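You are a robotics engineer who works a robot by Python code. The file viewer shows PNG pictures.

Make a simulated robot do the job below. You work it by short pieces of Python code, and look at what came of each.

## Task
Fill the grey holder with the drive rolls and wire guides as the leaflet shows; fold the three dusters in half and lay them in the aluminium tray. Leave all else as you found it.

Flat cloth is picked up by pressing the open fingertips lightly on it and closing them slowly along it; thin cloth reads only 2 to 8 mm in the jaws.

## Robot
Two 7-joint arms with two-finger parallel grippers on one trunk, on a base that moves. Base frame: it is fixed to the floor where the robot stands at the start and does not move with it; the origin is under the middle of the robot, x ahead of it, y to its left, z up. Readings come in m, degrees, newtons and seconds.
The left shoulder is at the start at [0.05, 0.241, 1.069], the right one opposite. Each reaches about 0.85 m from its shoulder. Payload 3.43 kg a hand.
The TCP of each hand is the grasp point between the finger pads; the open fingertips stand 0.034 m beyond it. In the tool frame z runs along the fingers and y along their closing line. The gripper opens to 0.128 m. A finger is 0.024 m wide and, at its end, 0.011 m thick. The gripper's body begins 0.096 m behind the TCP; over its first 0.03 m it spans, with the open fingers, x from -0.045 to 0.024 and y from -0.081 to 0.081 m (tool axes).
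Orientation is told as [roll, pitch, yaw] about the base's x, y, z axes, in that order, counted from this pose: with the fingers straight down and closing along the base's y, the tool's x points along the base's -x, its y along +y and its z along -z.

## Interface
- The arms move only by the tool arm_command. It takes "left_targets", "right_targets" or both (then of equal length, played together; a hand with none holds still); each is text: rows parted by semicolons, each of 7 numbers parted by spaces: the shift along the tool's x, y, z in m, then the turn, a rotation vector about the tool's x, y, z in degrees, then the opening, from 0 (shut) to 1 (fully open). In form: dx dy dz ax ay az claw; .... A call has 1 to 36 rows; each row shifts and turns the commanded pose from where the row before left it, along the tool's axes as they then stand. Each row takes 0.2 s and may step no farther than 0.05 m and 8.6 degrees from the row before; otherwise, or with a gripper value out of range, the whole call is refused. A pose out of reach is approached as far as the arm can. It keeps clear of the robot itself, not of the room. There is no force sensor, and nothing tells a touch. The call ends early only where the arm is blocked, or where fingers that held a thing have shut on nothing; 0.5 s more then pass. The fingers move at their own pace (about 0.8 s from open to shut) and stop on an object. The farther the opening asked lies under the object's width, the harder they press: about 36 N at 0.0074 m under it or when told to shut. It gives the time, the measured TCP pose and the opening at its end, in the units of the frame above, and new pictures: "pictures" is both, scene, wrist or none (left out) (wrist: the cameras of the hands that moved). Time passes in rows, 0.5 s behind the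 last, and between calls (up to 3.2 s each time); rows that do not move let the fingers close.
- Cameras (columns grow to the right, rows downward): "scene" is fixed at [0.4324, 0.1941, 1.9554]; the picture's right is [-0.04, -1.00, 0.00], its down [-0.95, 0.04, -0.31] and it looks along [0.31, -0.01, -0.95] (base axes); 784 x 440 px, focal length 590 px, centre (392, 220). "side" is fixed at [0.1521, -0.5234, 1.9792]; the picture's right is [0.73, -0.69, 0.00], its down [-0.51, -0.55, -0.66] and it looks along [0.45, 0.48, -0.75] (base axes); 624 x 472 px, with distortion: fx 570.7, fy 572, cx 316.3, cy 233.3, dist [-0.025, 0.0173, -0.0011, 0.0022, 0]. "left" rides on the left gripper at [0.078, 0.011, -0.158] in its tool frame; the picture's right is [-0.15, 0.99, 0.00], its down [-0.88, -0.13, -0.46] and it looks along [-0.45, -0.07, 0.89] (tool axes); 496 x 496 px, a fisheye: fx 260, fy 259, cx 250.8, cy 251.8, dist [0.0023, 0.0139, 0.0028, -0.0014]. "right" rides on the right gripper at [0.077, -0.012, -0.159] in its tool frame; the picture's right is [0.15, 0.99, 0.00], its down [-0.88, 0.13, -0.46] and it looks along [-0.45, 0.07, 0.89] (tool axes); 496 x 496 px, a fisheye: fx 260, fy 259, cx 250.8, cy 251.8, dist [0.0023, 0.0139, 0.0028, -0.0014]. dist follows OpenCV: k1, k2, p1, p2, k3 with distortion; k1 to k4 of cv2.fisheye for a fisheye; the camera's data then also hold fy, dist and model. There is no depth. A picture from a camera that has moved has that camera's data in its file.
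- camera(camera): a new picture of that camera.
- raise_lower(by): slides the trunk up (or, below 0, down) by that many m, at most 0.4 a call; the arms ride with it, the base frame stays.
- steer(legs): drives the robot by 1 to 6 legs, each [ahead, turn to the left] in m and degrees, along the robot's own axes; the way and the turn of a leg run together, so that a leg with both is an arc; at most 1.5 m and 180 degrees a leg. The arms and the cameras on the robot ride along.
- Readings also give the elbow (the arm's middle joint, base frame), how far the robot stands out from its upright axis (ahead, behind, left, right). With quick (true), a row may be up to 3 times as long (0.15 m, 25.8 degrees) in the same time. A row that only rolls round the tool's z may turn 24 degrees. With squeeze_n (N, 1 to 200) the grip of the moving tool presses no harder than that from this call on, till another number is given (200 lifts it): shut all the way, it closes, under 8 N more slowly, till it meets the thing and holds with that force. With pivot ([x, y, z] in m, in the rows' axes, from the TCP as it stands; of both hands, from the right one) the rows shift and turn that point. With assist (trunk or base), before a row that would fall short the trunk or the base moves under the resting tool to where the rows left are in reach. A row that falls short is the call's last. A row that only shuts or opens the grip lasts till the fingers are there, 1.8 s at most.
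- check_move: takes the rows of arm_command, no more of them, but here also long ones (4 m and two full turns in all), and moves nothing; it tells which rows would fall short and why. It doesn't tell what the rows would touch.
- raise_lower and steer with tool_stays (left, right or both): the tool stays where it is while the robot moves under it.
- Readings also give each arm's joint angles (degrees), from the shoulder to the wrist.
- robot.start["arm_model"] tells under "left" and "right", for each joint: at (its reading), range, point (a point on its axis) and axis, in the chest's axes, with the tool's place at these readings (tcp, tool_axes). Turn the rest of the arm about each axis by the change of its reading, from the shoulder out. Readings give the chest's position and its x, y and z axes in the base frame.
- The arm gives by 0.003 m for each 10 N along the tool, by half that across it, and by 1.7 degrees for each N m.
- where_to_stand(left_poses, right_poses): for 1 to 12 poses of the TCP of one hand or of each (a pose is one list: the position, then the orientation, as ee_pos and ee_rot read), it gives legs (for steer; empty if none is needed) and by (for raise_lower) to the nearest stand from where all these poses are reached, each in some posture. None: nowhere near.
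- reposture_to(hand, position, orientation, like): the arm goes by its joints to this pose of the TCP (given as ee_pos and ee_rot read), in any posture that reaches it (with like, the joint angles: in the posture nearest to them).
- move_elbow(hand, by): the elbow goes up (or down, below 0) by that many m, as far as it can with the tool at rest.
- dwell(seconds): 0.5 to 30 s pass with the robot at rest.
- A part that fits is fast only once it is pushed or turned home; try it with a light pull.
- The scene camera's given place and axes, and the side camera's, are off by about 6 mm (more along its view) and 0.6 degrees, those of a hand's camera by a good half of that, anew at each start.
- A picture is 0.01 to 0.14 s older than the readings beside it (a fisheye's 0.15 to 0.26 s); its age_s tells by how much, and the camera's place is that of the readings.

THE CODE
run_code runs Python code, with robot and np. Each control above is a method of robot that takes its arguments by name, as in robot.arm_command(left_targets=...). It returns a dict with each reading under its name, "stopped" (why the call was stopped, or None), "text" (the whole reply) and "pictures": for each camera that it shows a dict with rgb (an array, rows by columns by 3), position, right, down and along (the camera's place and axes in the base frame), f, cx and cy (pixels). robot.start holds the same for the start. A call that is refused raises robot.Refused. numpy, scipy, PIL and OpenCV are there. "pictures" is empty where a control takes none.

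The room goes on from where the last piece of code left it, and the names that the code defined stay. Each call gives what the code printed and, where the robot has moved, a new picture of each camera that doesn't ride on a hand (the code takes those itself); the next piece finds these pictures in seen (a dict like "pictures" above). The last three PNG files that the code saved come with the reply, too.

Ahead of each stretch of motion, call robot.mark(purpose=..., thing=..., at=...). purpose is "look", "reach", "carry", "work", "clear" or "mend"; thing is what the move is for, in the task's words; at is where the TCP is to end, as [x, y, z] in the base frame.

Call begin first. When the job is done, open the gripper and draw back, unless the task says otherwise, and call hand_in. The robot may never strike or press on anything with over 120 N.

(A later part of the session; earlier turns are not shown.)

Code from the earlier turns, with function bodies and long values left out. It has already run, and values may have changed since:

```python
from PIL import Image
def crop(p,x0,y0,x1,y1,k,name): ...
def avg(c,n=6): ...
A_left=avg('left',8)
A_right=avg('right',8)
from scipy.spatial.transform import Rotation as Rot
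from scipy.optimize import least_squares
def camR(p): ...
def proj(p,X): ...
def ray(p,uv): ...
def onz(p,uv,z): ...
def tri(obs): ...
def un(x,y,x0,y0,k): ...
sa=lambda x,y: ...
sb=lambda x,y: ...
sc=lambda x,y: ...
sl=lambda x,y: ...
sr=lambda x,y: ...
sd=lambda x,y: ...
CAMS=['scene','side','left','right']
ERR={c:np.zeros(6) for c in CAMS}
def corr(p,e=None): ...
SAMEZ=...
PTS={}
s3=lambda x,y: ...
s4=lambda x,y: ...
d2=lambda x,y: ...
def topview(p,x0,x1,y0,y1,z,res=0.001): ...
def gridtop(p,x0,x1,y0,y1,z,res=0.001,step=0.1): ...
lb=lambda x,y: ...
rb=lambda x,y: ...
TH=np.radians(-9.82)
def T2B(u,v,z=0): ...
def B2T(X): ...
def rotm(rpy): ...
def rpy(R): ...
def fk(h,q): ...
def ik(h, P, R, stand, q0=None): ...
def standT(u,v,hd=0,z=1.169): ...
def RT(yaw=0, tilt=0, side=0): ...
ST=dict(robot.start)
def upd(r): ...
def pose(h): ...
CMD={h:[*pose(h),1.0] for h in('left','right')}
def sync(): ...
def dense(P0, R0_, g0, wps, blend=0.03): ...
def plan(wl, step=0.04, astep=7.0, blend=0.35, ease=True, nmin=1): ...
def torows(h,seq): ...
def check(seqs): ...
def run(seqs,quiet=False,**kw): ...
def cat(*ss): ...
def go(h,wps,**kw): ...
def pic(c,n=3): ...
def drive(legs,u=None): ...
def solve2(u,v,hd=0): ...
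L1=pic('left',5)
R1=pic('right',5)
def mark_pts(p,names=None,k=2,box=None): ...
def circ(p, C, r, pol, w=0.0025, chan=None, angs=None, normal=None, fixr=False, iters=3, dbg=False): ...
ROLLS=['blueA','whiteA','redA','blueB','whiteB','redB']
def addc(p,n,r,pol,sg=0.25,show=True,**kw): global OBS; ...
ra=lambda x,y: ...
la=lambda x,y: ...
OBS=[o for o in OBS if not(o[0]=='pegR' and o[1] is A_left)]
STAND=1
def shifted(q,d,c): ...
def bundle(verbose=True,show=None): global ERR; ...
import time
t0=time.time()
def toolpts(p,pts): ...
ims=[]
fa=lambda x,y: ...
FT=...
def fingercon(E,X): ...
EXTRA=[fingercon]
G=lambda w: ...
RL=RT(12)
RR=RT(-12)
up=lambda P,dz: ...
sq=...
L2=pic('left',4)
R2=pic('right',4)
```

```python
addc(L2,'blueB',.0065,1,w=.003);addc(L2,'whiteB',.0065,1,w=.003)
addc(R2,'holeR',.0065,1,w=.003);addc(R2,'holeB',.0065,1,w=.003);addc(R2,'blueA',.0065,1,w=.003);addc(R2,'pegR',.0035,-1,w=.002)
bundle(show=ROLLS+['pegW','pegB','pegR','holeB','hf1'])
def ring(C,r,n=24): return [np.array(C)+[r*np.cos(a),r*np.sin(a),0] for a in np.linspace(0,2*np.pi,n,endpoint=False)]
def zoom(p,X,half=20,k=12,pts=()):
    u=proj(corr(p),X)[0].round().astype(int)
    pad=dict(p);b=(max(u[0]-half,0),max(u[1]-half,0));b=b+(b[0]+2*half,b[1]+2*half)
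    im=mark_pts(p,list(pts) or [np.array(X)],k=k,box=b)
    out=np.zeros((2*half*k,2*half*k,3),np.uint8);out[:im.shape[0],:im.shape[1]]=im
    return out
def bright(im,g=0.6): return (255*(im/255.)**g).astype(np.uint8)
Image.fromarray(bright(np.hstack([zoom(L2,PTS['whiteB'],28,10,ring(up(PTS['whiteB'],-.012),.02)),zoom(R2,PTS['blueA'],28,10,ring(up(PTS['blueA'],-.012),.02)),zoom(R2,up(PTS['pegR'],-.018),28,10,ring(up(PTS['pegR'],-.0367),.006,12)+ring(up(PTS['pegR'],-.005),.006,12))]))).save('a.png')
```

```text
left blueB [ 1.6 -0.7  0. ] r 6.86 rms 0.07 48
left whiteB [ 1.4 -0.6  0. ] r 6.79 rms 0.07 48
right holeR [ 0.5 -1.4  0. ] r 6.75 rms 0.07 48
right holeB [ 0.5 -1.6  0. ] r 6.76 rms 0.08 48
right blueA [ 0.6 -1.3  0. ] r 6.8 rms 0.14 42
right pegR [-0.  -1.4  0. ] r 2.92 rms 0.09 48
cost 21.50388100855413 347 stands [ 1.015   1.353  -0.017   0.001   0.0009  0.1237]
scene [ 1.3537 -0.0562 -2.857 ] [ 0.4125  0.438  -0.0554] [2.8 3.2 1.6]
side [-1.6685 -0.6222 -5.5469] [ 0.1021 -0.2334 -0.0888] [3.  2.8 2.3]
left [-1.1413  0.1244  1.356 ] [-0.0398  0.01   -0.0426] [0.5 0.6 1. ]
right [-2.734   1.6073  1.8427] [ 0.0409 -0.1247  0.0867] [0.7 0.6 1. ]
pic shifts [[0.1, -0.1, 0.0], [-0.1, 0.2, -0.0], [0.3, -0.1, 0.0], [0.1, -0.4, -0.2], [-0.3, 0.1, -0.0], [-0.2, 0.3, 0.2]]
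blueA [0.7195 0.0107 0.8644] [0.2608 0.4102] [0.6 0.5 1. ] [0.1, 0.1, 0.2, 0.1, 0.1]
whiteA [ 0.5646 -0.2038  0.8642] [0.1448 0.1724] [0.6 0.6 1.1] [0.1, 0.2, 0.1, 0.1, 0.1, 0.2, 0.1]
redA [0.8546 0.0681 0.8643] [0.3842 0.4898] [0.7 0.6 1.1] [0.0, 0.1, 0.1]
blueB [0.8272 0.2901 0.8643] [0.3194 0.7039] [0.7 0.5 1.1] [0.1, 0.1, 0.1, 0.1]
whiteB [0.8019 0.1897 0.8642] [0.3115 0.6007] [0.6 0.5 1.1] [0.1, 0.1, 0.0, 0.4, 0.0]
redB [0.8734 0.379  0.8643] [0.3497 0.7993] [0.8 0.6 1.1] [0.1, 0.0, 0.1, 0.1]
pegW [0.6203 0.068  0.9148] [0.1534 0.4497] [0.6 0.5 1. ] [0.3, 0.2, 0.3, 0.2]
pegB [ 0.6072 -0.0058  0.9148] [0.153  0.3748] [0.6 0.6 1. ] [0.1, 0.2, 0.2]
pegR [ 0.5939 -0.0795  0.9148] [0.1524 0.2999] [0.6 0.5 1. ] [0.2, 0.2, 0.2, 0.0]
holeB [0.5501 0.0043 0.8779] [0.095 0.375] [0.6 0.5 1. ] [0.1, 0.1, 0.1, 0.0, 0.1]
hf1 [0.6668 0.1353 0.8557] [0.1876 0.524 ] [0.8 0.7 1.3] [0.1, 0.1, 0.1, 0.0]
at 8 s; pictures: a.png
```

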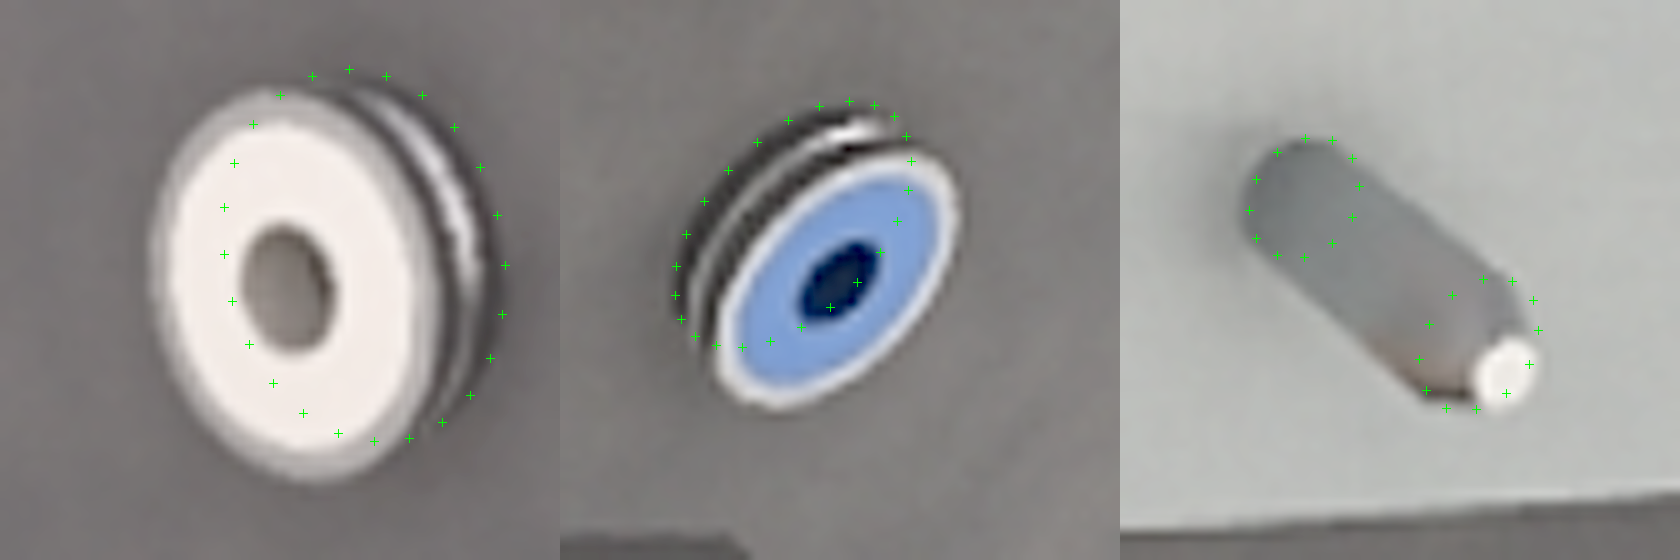

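```python
ZT=0.8523
GZ=0.0238
run(plan({'left':[(up(PTS['redB'],GZ),RL,G(.056))],'right':[(up(PTS['whiteA'],GZ),RR,G(.056))]},step=0.02,nmin=3))
run({h:[(CMD[h][0],CMD[h][1],0.0)] for h in CMD},squeeze_n=30)
L3=pic('left',3);R3=pic('right',3)
def inhand(p,zt=GZ,r=.0067,pol=1,w=.003,**kw):
    P,R=p['tool'];c=circ(p,P+R@[0,0,zt],r,pol,w=w,**kw)
    o=R.T@(c['C']-P);print('in hand mm',(o*1000).round(2),'r',round(c['r']*1000,2),c['n']);return o
oL=inhand(L3);oR=inhand(R3)
Image.fromarray(np.hstack([zoom(p,toolpts(p,[(0,0,GZ)])[0],60,6) for p in(L3,R3)])).save('a.png')
```

```text
left t 9.2 pos [0.8737 0.3785 0.8877] err mm [ 0.3 -0.5 -0.4] rot err [-0.2   0.09 -0.28] w 0.0562
right t 9.2 pos [ 0.5646 -0.2039  0.8879] err mm [-0.  -0.1 -0.1] rot err [-0.04 -0.09  0.12] w 0.0558
left t 10.6 pos [0.8737 0.3787 0.8884] err mm [ 0.3 -0.3  0.3] rot err [-0.2  -0.01 -0.18] w 0.0378
right t 10.6 pos [ 0.5646 -0.204   0.8878] err mm [-0.  -0.2 -0.2] rot err [-0.04 -0.09  0.12] w 0.0382
in hand mm [ 0.12  0.12 23.8 ] r 6.9 48
in hand mm [-0.04 -0.3  23.8 ] r 6.93 45
at 11 s; pictures: scene, side, a.png
```

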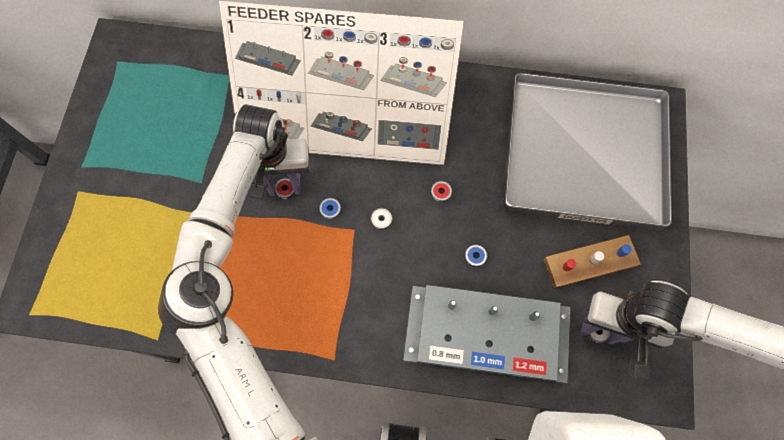

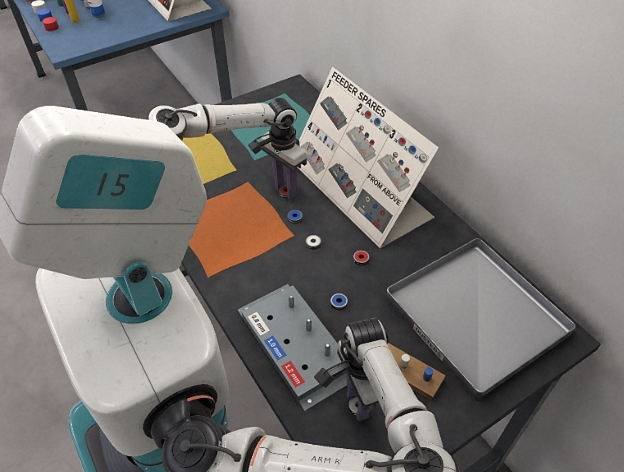

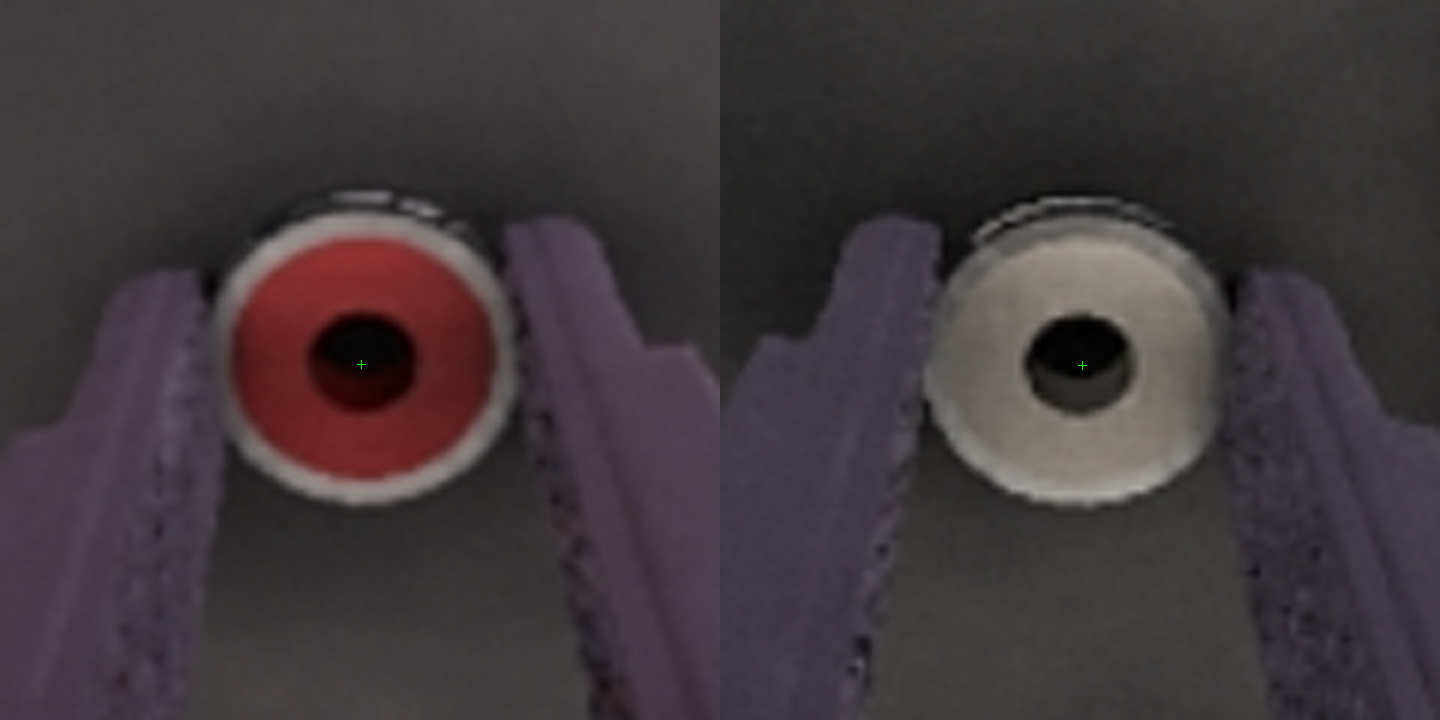

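```python
def over(peg,o,R,dz):
    # TCP so that the roll's underside is dz above the peg top
    return PTS[peg]+[0,0,dz+0.012]-R@o
robot.mark(purpose='carry',thing='white drive roll',at=up(over('pegW',oR,RR,0),-.037).tolist())
P=CMD['right'][0];Tg=over('pegW',oR,RR,.004)
sq=plan({'right':[([P[0],P[1],.985],None,0),([Tg[0],Tg[1],.985],None,0),(Tg,None,0)]})
run(sq)
R4=pic('right',4);R4['stand']=1
oR=inhand(R4)
for n in ['holeW','holeB','holeR']: addc(R4,n,.0067,1,w=.003)
Image.fromarray(mark_pts(R4,k=3,box=(60,60,436,330))).save('a.png')
```

```text
right t 13.4 pos [0.6206 0.0682 0.9542] err mm [ 0.2 -0.1 -0.4] rot err [0.   0.   0.12] w 0.0382
in hand mm [ 0.18 -0.38 23.8 ] r 7.1 26
right holeW [-1.3  0.2  0. ] r 6.6 rms 0.07 48
right holeB [-1.2  2.7  0. ] r 6.47 rms 0.14 48
right holeR [-0.8  5.2  0. ] r 6.52 rms 0.07 48
at 13 s; pictures: scene, side, a.png
```

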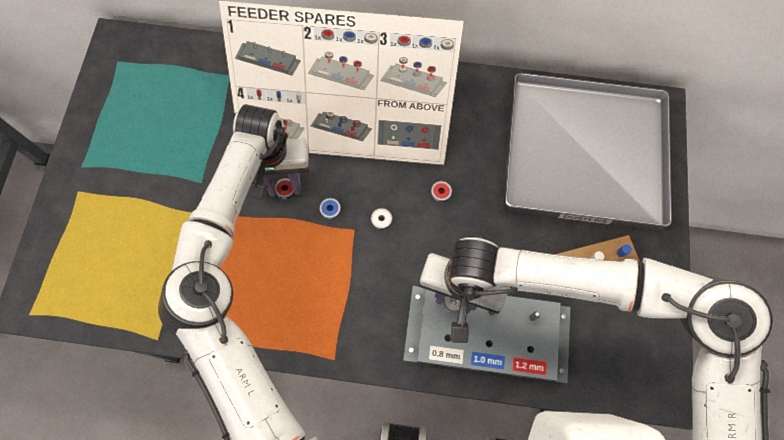

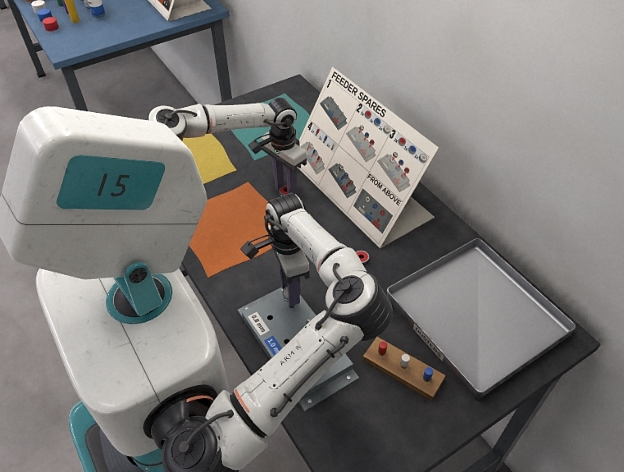

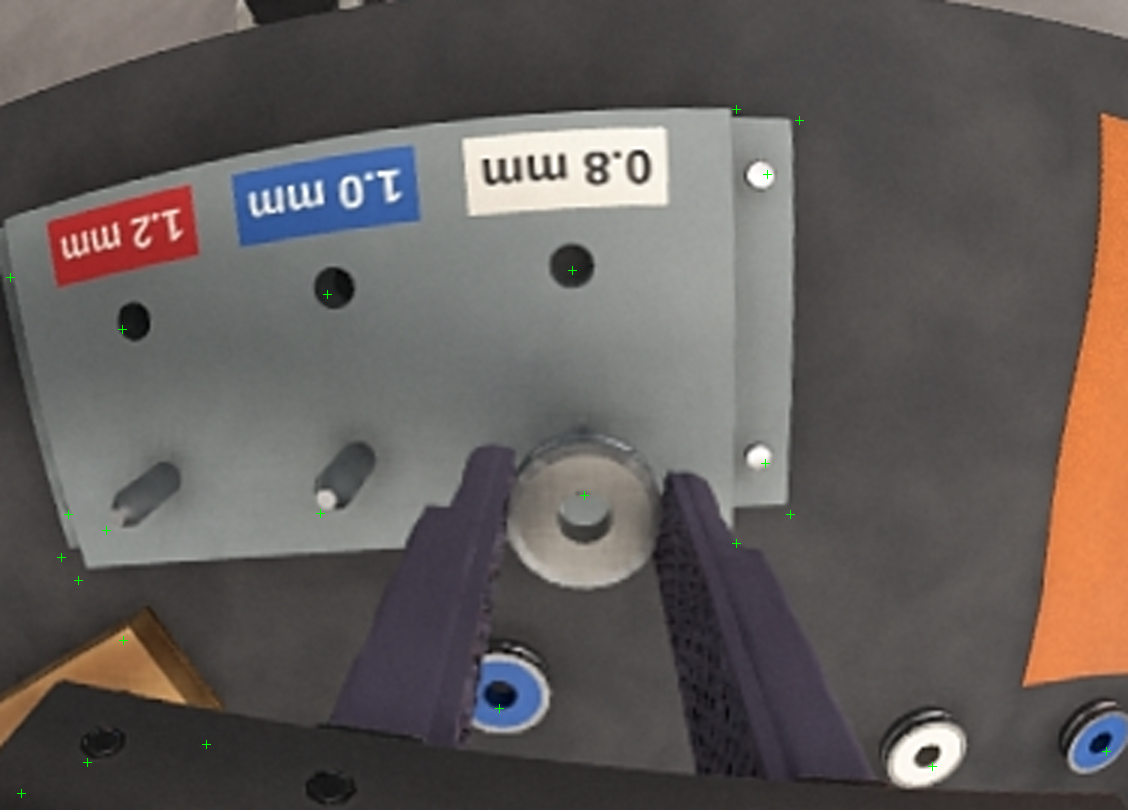

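```python
OBS=[o for o in OBS if o[1] is not R4]
print(R4['position'],R4['age_s'])
for i in range(2):
    r=robot.camera(camera='right');print(r['text']);p=r['pictures']['right'];p['cam']='right'
    print(p['position'],p['age_s'])
    for n in ['holeW','holeB','holeR']:
        c=circ(p,PTS[n],.0067,1,w=.004);print(n,(c['C']-PTS[n])*1000,c['r'])
```

```text
[0.5436 0.0865 1.1138] 0.231
taken
[0.5436 0.0865 1.1138] 0.231
holeW [-1.276   0.1962  0.    ] 0.006574640696135368
holeB [-1.2313  2.7189  0.    ] 0.006478701611720866
holeR [-0.8227  5.2242  0.    ] 0.006519472014572044
taken
[0.5436 0.0865 1.1138] 0.231
holeW [-1.293   0.1841  0.    ] 0.006595631199203078
holeB [-1.2477  2.7371  0.    ] 0.0064803572071528166
holeR [-0.7972  5.2151  0.    ] 0.006513163345630123
at 13 s; pictures: none, as the robot has not moved
```

```python
r=upd(robot.dwell(seconds=0.5));print(ST['right_ee_pos'],ST['right_ee_rot'])
R4=pic('right',4);R4['stand']=1
for n in ['holeW','holeB','holeR']: addc(R4,n,.0067,1,w=.003)
addc(R4,'pegB',.003,-1,w=.002)
for n in ['blueA','whiteB','blueB']: addc(R4,n,.0068,1,w=.003)
oR=inhand(R4,r=.02,pol=-1,angs=np.r_[-50:51:5]+np.degrees(TH)-12)
OBS=[o for o in OBS if o[1] is not L2 and o[1] is not R2]
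L3['stand']=R3['stand']=1
for n in ['blueB','whiteB']: addc(L3,n,.0068,1,w=.003)
for n in ['holeR','holeB']: addc(R3,n,.0067,1,w=.003)
addc(R3,'pegR',.003,-1,w=.002)
bundle(show=ROLLS+['pegW','pegB','pegR','holeW','holeB','holeR','hf1','gR','gW','gB'])
oL=inhand(L3);oR=inhand(R3)
Image.fromarray(mark_pts(R4,k=3,box=(60,60,436,330))).save('a.png')
```

```text
[0.6205, 0.068, 0.9546] [0.0, 0.0, -21.7]
right holeW [-0.7 -0.2  0. ] r 6.8 rms 0.08 47
right holeB [-1.1 -0.2  0. ] r 6.75 rms 0.07 48
right holeR [-1.1 -0.4  0. ] r 6.76 rms 0.13 48
right pegB [-1.  -0.7  0. ] r 2.86 rms 0.06 46
right blueA [-1.  -0.4  0. ] r 6.79 rms 0.08 47
right whiteB [ 0.2 -0.4  0. ] r 6.6 rms 0.13 45
right blueB [0.4 0.2 0. ] r 6.72 rms 0.21 41
in hand mm [ 0.55 -0.41 23.8 ] r 20.47 20
left blueB [ 0.2 -0.4  0. ] r 6.9 rms 0.07 48
left whiteB [ 0.2 -0.7  0. ] r 6.89 rms 0.08 48
right holeR [-0.2 -0.2  0. ] r 6.84 rms 0.07 48
right holeB [-0.1  0.1  0. ] r 6.8 rms 0.07 48
right pegR [ 0.2 -0.2  0. ] r 3.04 rms 0.06 45
cost 22.27458223256346 361 stands [ 0.9388  1.1443  0.0004  0.     -0.0001  0.3391]
scene [ 2.3013  0.2831 -2.9093] [ 0.4124  0.3936 -0.0676] [2.8 3.2 1.6]
side [-1.7307 -0.0421 -4.9922] [ 0.1239 -0.2454 -0.1119] [3.  2.8 2.3]
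left [-1.2917  0.0329  1.1004] [-0.0359  0.0205 -0.044 ] [0.5 0.6 0.9]
right [-2.5631  1.7191  2.0336] [ 0.0429 -0.1178  0.0226] [0.6 0.6 0.9]
pic shifts [[0.1, -0.1, 0.0], [-0.1, 0.1, -0.0], [0.2, -0.1, 0.1], [-0.0, -0.4, -0.0], [0.3, 0.1, -0.1], [-0.3, 0.1, -0.1], [-0.1, 0.3, 0.1]]
blueA [0.7189 0.0108 0.8647] [0.2603 0.4102] [0.6 0.5 1. ] [0.0, 0.1, 0.2, 0.1, 0.1]
whiteA [ 0.5645 -0.2037  0.8647] [0.1447 0.1725] [0.6 0.6 1. ] [0.1, 0.2, 0.2, 0.1, 0.2, 0.1]
redA [0.8541 0.0681 0.8648] [0.3837 0.4898] [0.7 0.6 1. ] [0.0, 0.1, 0.1]
blueB [0.8268 0.29   0.8648] [0.3189 0.7037] [0.6 0.5 1. ] [0.1, 0.0, 0.1, 0.1, 0.1]
whiteB [0.8014 0.1896 0.8647] [0.3111 0.6004] [0.6 0.5 1. ] [0.0, 0.0, 0.1, 0.6, 0.1, 0.0]
redB [0.8728 0.379  0.8647] [0.3491 0.7993] [0.8 0.7 1. ] [0.0, 0.0, 0.0]
pegW [0.6199 0.0679 0.9152] [0.153  0.4496] [0.6 0.5 1. ] [0.3, 0.2, 0.3, 0.3]
pegB [ 0.6067 -0.006   0.9153] [0.1525 0.3745] [0.5 0.5 1. ] [0.1, 0.2, 0.2, 0.1]
pegR [ 0.5936 -0.0796  0.9152] [0.1522 0.2998] [0.6 0.5 1. ] [0.1, 0.2, 0.3, 0.1]
holeW [0.5629 0.0781 0.8782] [0.0951 0.4499] [0.5 0.5 1. ] [0.1, 0.2, 0.0, 0.2, 0.1]
holeB [0.5497 0.0043 0.8782] [0.0946 0.3749] [0.5 0.5 1. ] [0.1, 0.1, 0.1, 0.1, 0.1, 0.0]
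holeR [ 0.5364 -0.0694  0.8783] [0.0942 0.3   ] [0.5 0.5 0.9] [0.2, 0.1, 0.1, 0.0, 0.2, 0.0, 0.1]
hf1 [0.6664 0.1353 0.856 ] [0.1873 0.5239] [0.7 0.7 1.2] [0.1, 0.1, 0.1, 0.0]
gR [ 0.6854 -0.1561  0.9057] [0.2557 0.24  ] [0.7 0.6 1.1] [0.1, 0.2, 0.5, 0.1, 0.2]
gW [ 0.6974 -0.21    0.9058] [0.2768 0.189 ] [0.7 0.6 1.1] [0.1, 0.2, 0.2, 0.2, 0.0]
gB [ 0.7092 -0.2635  0.9059] [0.2975 0.1383] [0.8 0.8 1.1] [0.1, 0.2, 0.2, 0.1]
in hand mm [ 0.27  0.03 23.8 ] r 6.91 48
in hand mm [-0.14 -0.1  23.8 ] r 6.92 45
at 14 s; pictures: scene, side, a.png
```

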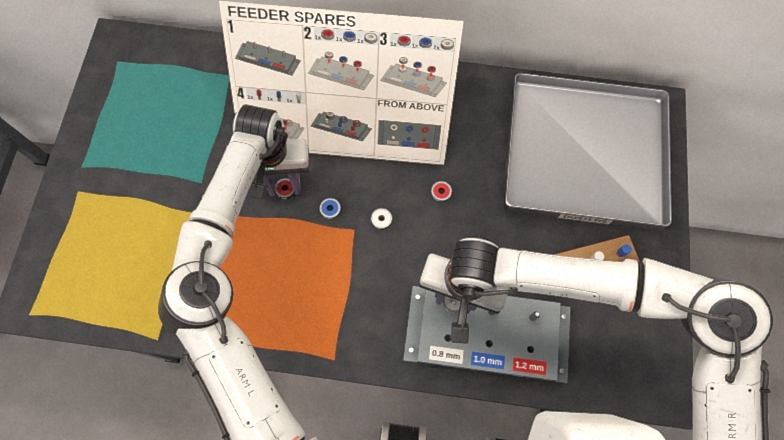

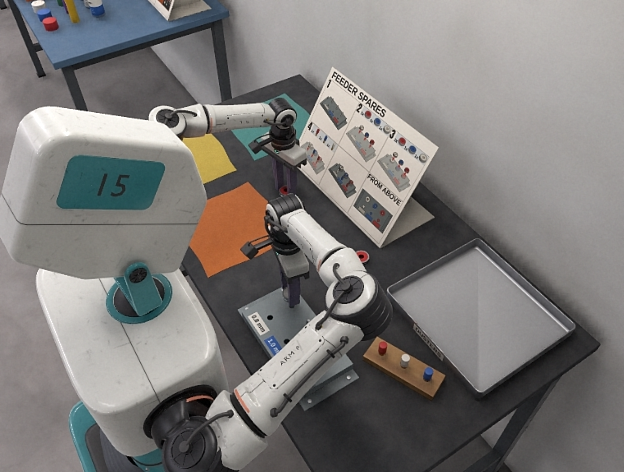

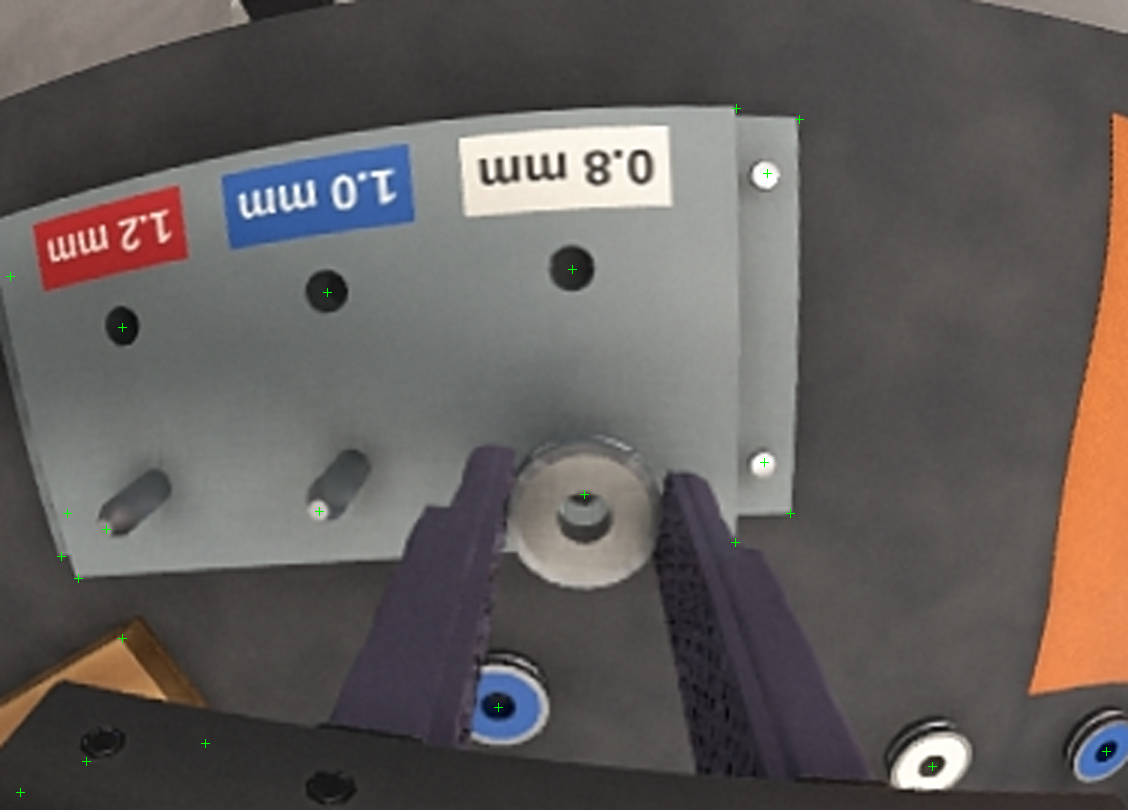

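```python
ZH=PTS['holeW'][2]
def seat(h,peg,o,R,layer,d=(0,0,0),press=.001):
    Tg=over(peg,o,R,0)+d
    zf=ZH+0.012*layer+o[2]-press
    rows=[(up(Tg,dz),R,0) for dz in(.001,-.003,-.007)]
    z=Tg[2]-.007
    n=int(np.ceil((z-zf-.003)/.009))
    rows+=[(np.array([Tg[0],Tg[1],zz]),R,0) for zz in np.linspace(z,zf+.003,n+1)[1:]]
    rows+=[(np.array([Tg[0],Tg[1],zf]),R,0)]*2
    return rows
run({'right':seat('right','pegW',oR,RR,1,d=(-.0003,0,0))})
R5=pic('right',3)
inhand(R5,r=.02,pol=-1,angs=np.r_[-50:51:5]+np.degrees(TH)-12)
Image.fromarray(np.hstack([zoom(p,toolpts(p,[(0,0,GZ)])[0],60,6) for p in(R4,R5)])).save('a.png')
```

```text
right t 15.7 pos [0.6201 0.0681 0.9138] err mm [0.6 0.  0.8] rot err [-0.04 -0.09  0.12] w 0.0382
in hand mm [ 0.52 -0.37 23.8 ] r 20.32 19
at 16 s; pictures: scene, side, a.png
```

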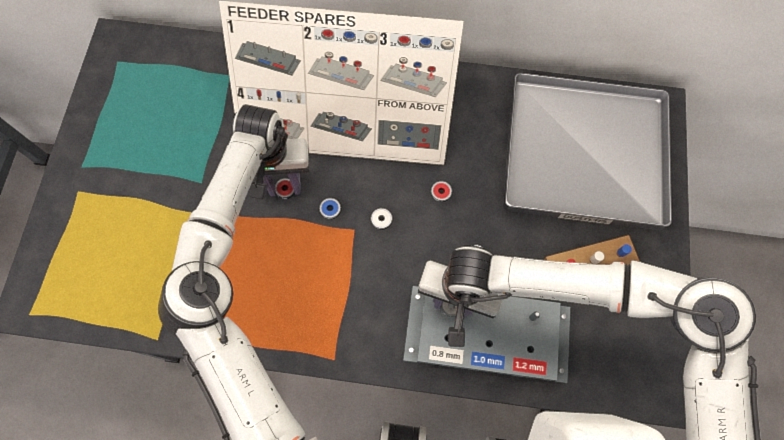

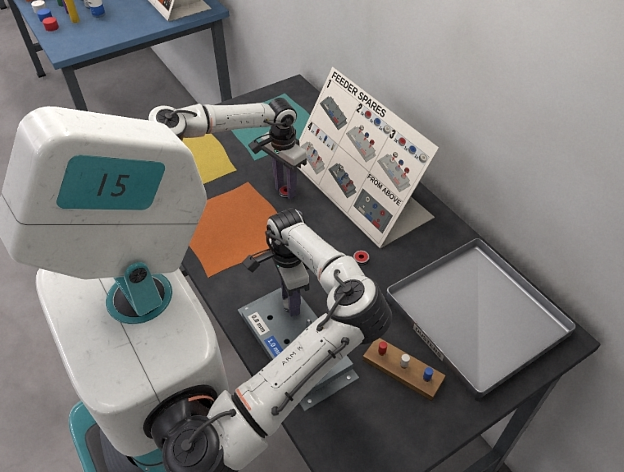

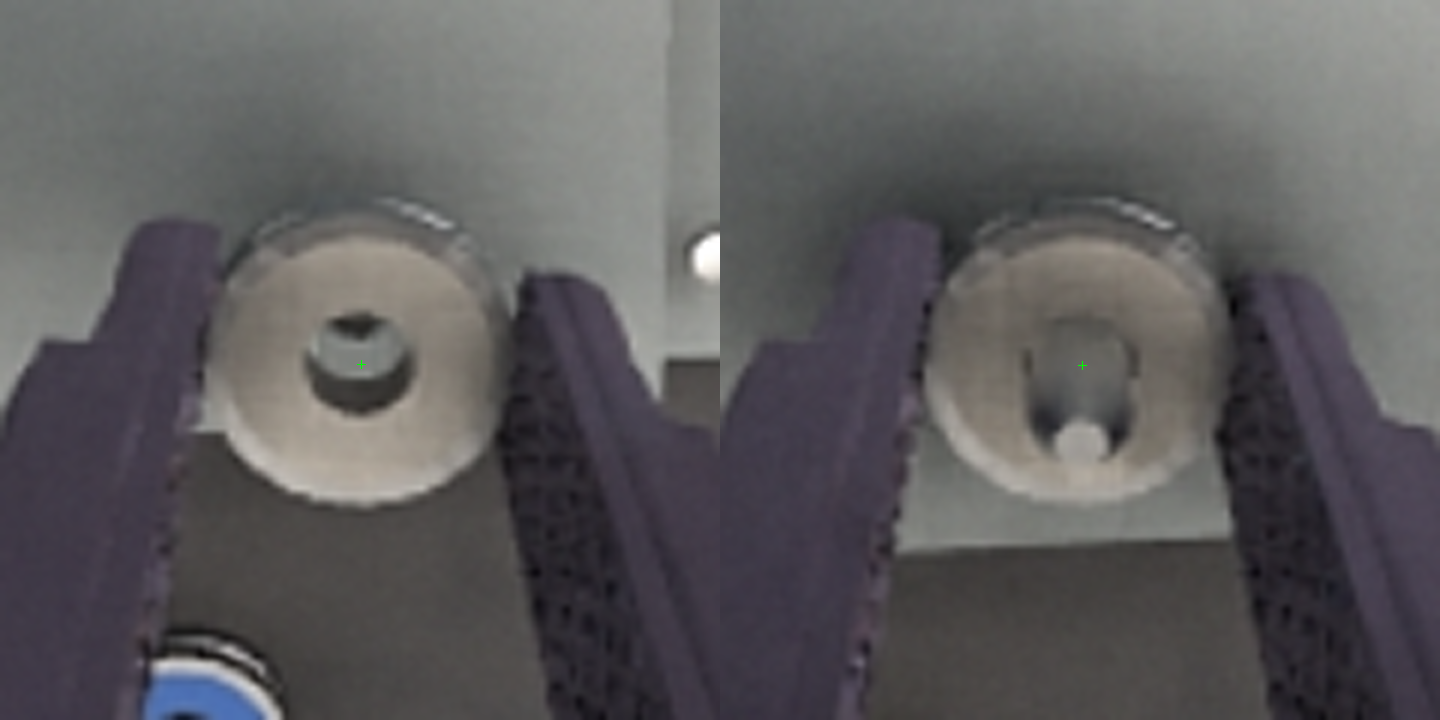

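```python
def grip(h,g,**kw): return run({h:[(CMD[h][0],CMD[h][1],g)]},**kw)
def hold(sq,n=1): return {h:s+[s[-1]]*n for h,s in sq.items()}
def pick_roll(h,name,R,ztr=.975):
    P=CMD[h][0];Tg=up(PTS[name],GZ);g=G(.056)
    sq=plan({h:[([P[0],P[1],ztr],None,g),([Tg[0],Tg[1],ztr],R,g),(up(Tg,.012),None,g)]})
    sq[h]+=[(up(Tg,.003),R,g),(Tg,R,g)]
    run(sq)
    grip(h,0,squeeze_n=30)
    p=pic(h,3);return p,inhand(p)
robot.mark(purpose='clear',thing='white drive roll',at=up(CMD['right'][0],.06).tolist())
grip('right',G(.056))
robot.mark(purpose='reach',thing='blue drive roll',at=up(PTS['blueA'],GZ).tolist())
R6,oR=pick_roll('right','blueA',RR)
Image.fromarray(mark_pts(R6,k=3,box=(60,0,436,330))).save('a.png')
```

```text
right t 16.5 pos [0.6201 0.0681 0.9126] err mm [ 0.6  0.  -0.4] rot err [-0.04 -0.09  0.12] w 0.0562
right t 18.8 pos [0.7192 0.0108 0.8882] err mm [ 0.3  0.  -0.3] rot err [-0.04 -0.09  0.12] w 0.0562
right t 20.0 pos [0.7193 0.0107 0.8882] err mm [ 0.4 -0.1 -0.3] rot err [-0.04 -0.09  0.12] w 0.0378
in hand mm [ 0.32 -0.33 23.8 ] r 6.9 48
at 20 s; pictures: scene, side, a.png
```

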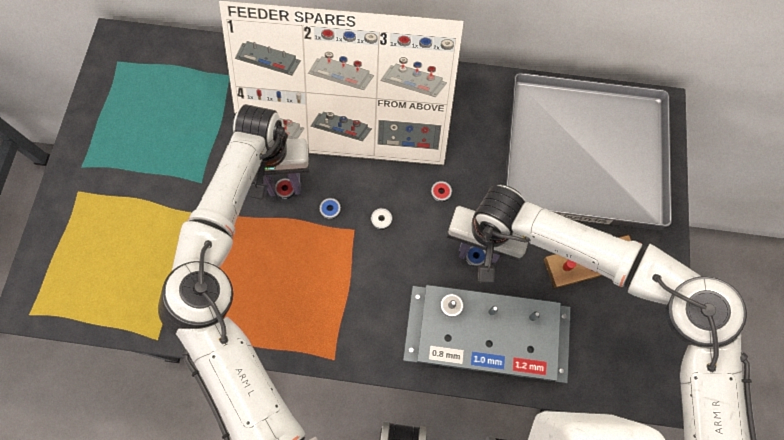

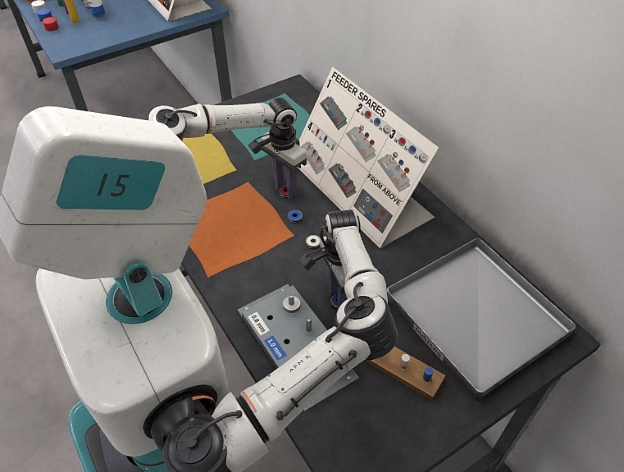

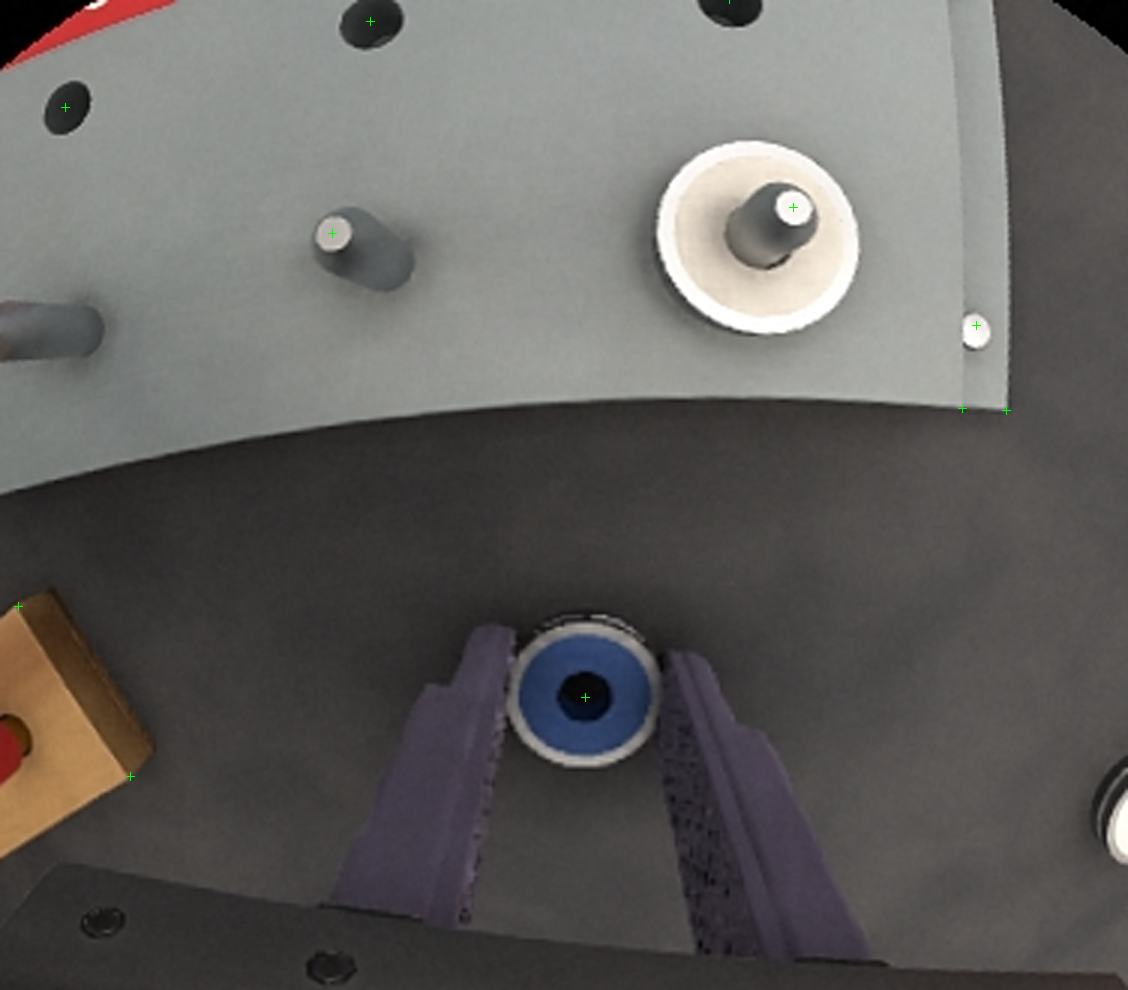

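```python
R6['stand']=1
addc(R6,'pegW',.003,-1,w=.0015);addc(R6,'pegB',.003,-1,w=.0015);addc(R6,'holeR',.0067,1,w=.002)
bundle(verbose=False)
print([PTS[k] for k in('pegW','pegB','pegR')]);oR=inhand(R6)
def carry_roll(h,peg,o,R,layer,ztr=.98,d=(0,0,0)):
    P=CMD[h][0];Tg=over(peg,o,R,.006)+d
    sq=plan({h:[([P[0],P[1],ztr],None,0),([Tg[0],Tg[1],ztr],R,0),(Tg,None,0)]})
    sq[h]+=[(over(peg,o,R,.003)+d,R,0)]+seat(h,peg,o,R,layer,d=d)
    return sq
robot.mark(purpose='carry',thing='blue drive roll',at=up(over('pegB',oR,RR,0),-.037).tolist())
run(carry_roll('right','pegB',oR,RR,1,d=(-.0003,0,0)))
R7=pic('right',3)
Image.fromarray(mark_pts(R7,k=3,box=(60,0,436,330))).save('a.png')
```

```text
right pegW [0.2 0.  0. ] r 3.02 rms 0.04 46
right pegB [0.1 0.2 0. ] r 3.0 rms 0.04 48
right holeR [0.3 0.4 0. ] r 6.82 rms 0.06 48
[array([0.62  , 0.0679, 0.9151]), array([ 0.6067, -0.0059,  0.9152]), array([ 0.5937, -0.0795,  0.9151])]
in hand mm [ 0.28 -0.36 23.8 ] r 6.9 48
right t 23.5 pos [ 0.6073 -0.0059  0.9142] err mm [ 0.5 -0.2  1.2] rot err [-0.04 -0.09  0.12] w 0.0378
at 24 s; pictures: scene, side, a.png
```

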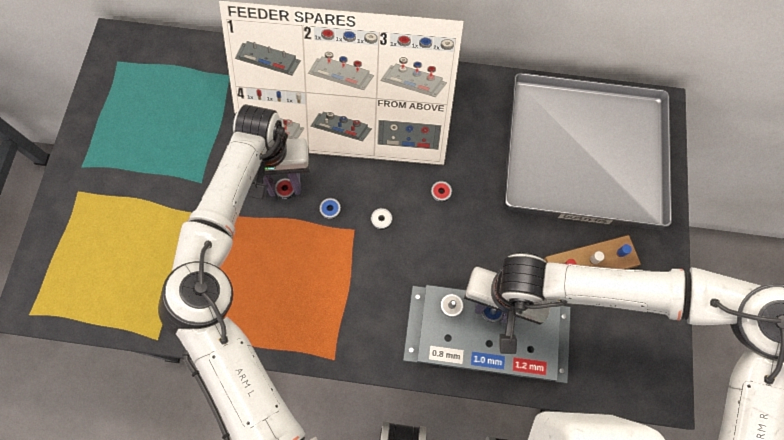

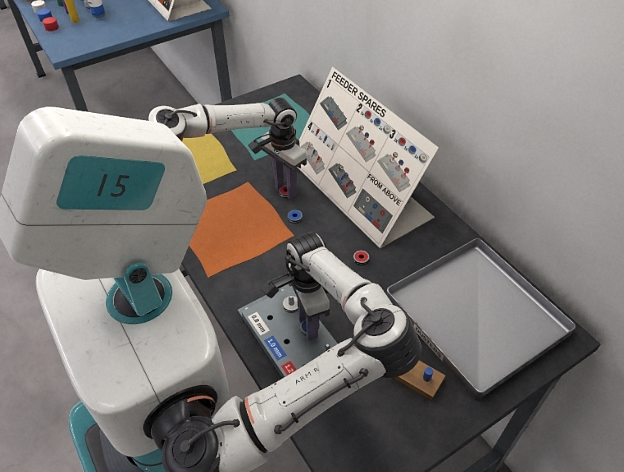

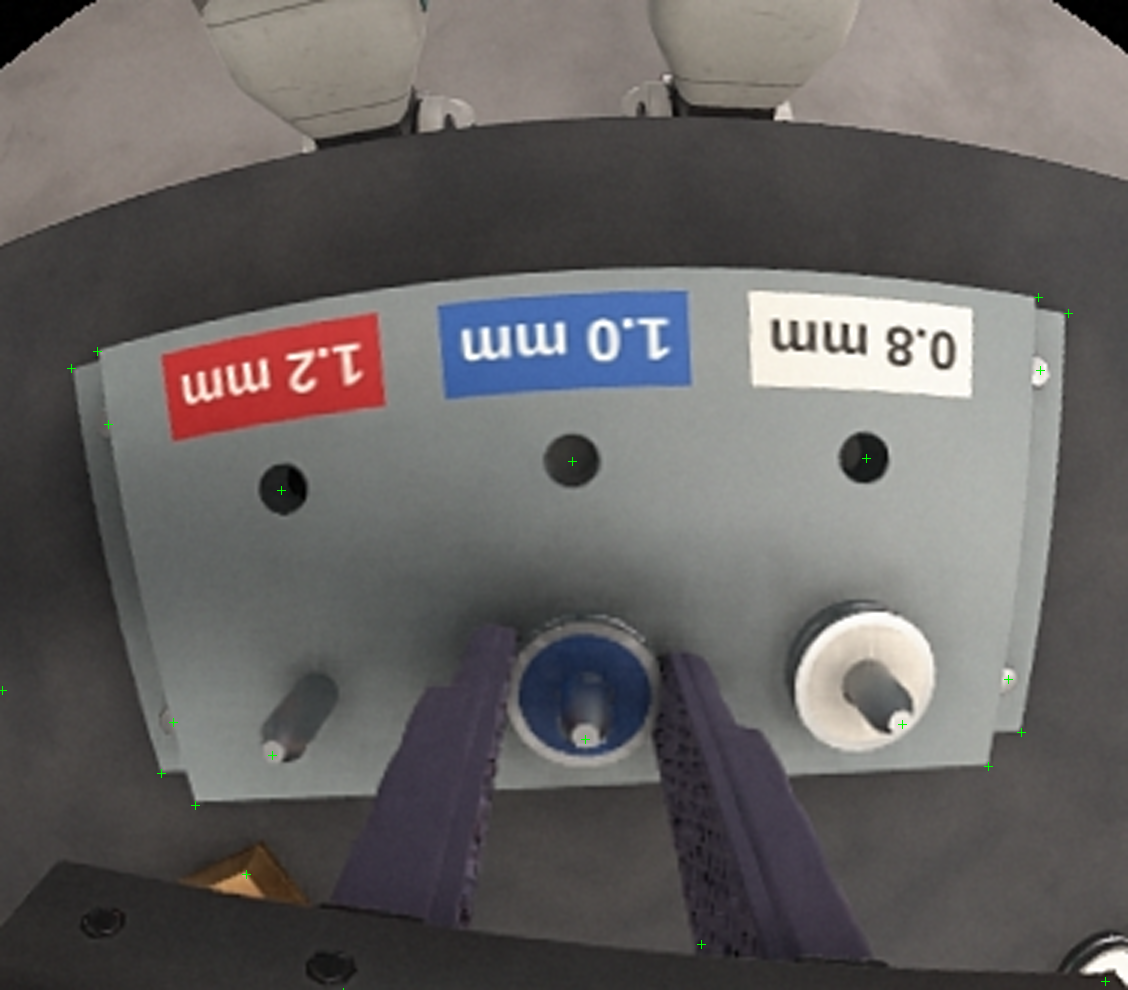

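```python
def par(*sqs,delay=None):
    out={}
    for s in sqs: out.update({h:list(v) for h,v in s.items()})
    for h,d in (delay or {}).items(): out[h]=[tuple(CMD[h])]*d+out[h]
    n=max(len(v) for v in out.values())
    return {h:v+[v[-1]]*(n-len(v)) for h,v in out.items()}
robot.mark(purpose='clear',thing='blue drive roll',at=T2B(.31,.10,1.0).tolist())
grip('right',G(.056))
P=CMD['right'][0]
sr_=plan({'right':[([P[0],P[1],.985],None,G(.056)),(T2B(.31,.10,1.0),RR,G(.036))]})
oL=inhand(L3)
P=CMD['left'][0];Tg=over('pegR',oL,RL,.004)
sl_=plan({'left':[([P[0],P[1],.98],None,0),([Tg[0],Tg[1],.98],RL,0),(Tg,None,0)]})
sq=hold(par(sr_,sl_),2)
print(check(sq))
robot.mark(purpose='carry',thing='red drive roll',at=up(Tg,-.041).tolist())
run(sq)
L4=pic('left',4);L4['stand']=1
for n in ['holeW','holeB','holeR']: addc(L4,n,.0068,1,w=.003)
addc(L4,'pegB',.003,-1,w=.0015,chan=(0,0,0.)or None) if False else None
oL2=inhand(L4,r=.0068,pol=1,chan=(1,-1,0))
Image.fromarray(mark_pts(L4,k=3,box=(60,0,436,330))).save('a.png')
```

```text
right t 24.3 pos [ 0.6073 -0.0059  0.9127] err mm [ 0.5 -0.2 -0.3] rot err [-0.04 -0.09  0.12] w 0.0558
in hand mm [ 0.28  0.05 23.8 ] r 6.9 48
every row is in reach
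right t 28.4 pos [ 0.715  -0.3041  0.9999] err mm [-0.  -0.8 -0.1] rot err [ 0.06 -0.13  0.12] w 0.0359
left t 28.4 pos [ 0.5939 -0.0798  0.9551] err mm [-0.1 -0.2  0.2] rot err [-0.2   0.09 -0.18] w 0.0378
left holeW [-0.1 -1.   0. ] r 6.64 rms 0.08 48
left holeB [-0.1 -1.   0. ] r 6.71 rms 0.07 48
left holeR [-0.2 -1.1  0. ] r 6.63 rms 0.07 48
in hand mm [ 0.29  0.22 23.8 ] r 6.99 46
at 28 s; pictures: scene, side, a.png
```

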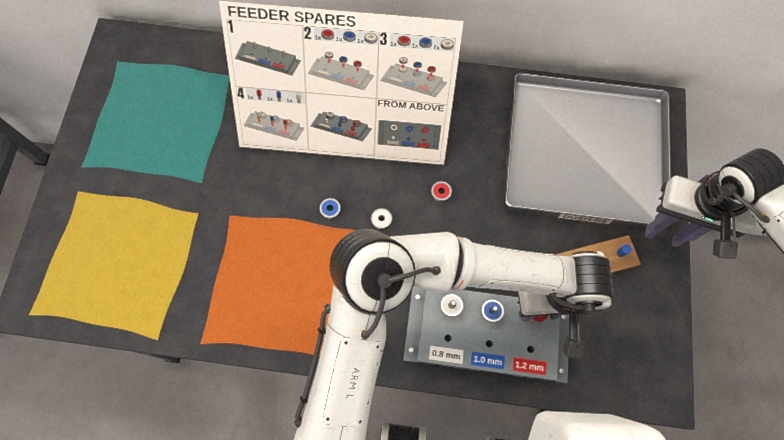

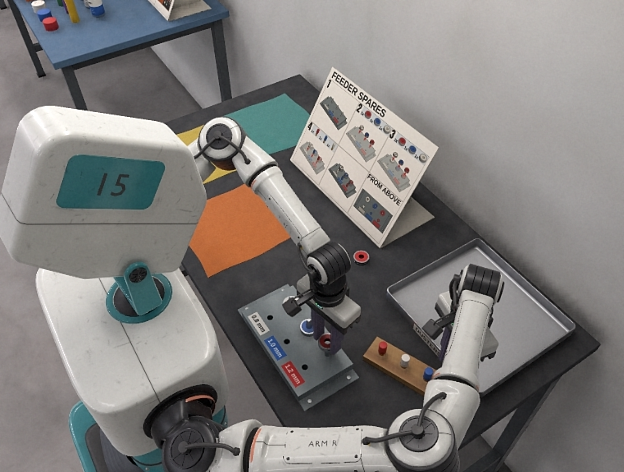

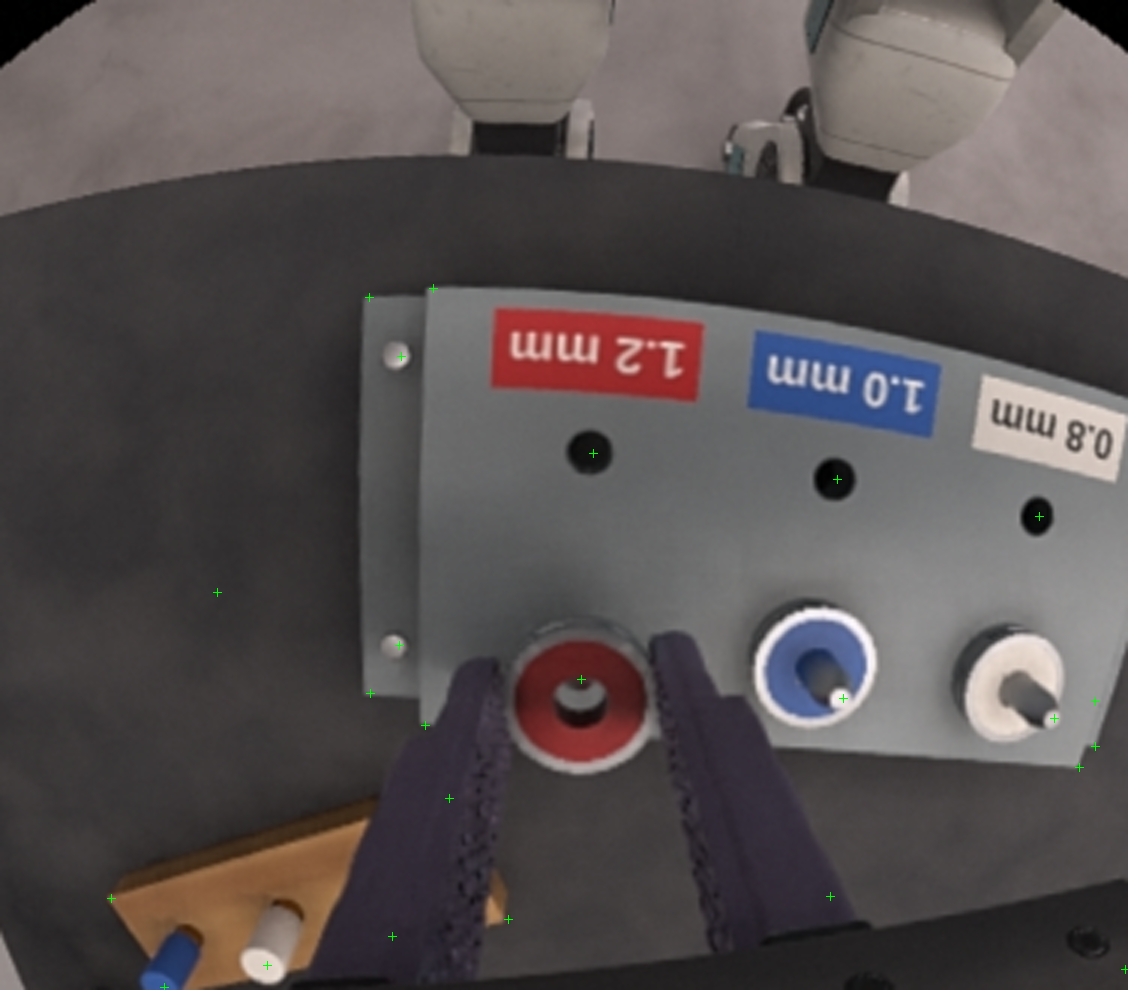

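```python
dL=np.array([0,-.0008,0])
run({'left':seat('left','pegR',oL2,RL,1,d=dL)})
L5=pic('left',3)
Image.fromarray(mark_pts(L5,k=3,box=(60,60,436,330))).save('a.png')
```

```text
left t 30.3 pos [ 0.5942 -0.0806  0.9143] err mm [ 0.2 -0.   1.3] rot err [-0.1   0.1  -0.18] w 0.0378
at 30 s; pictures: scene, side, a.png
```

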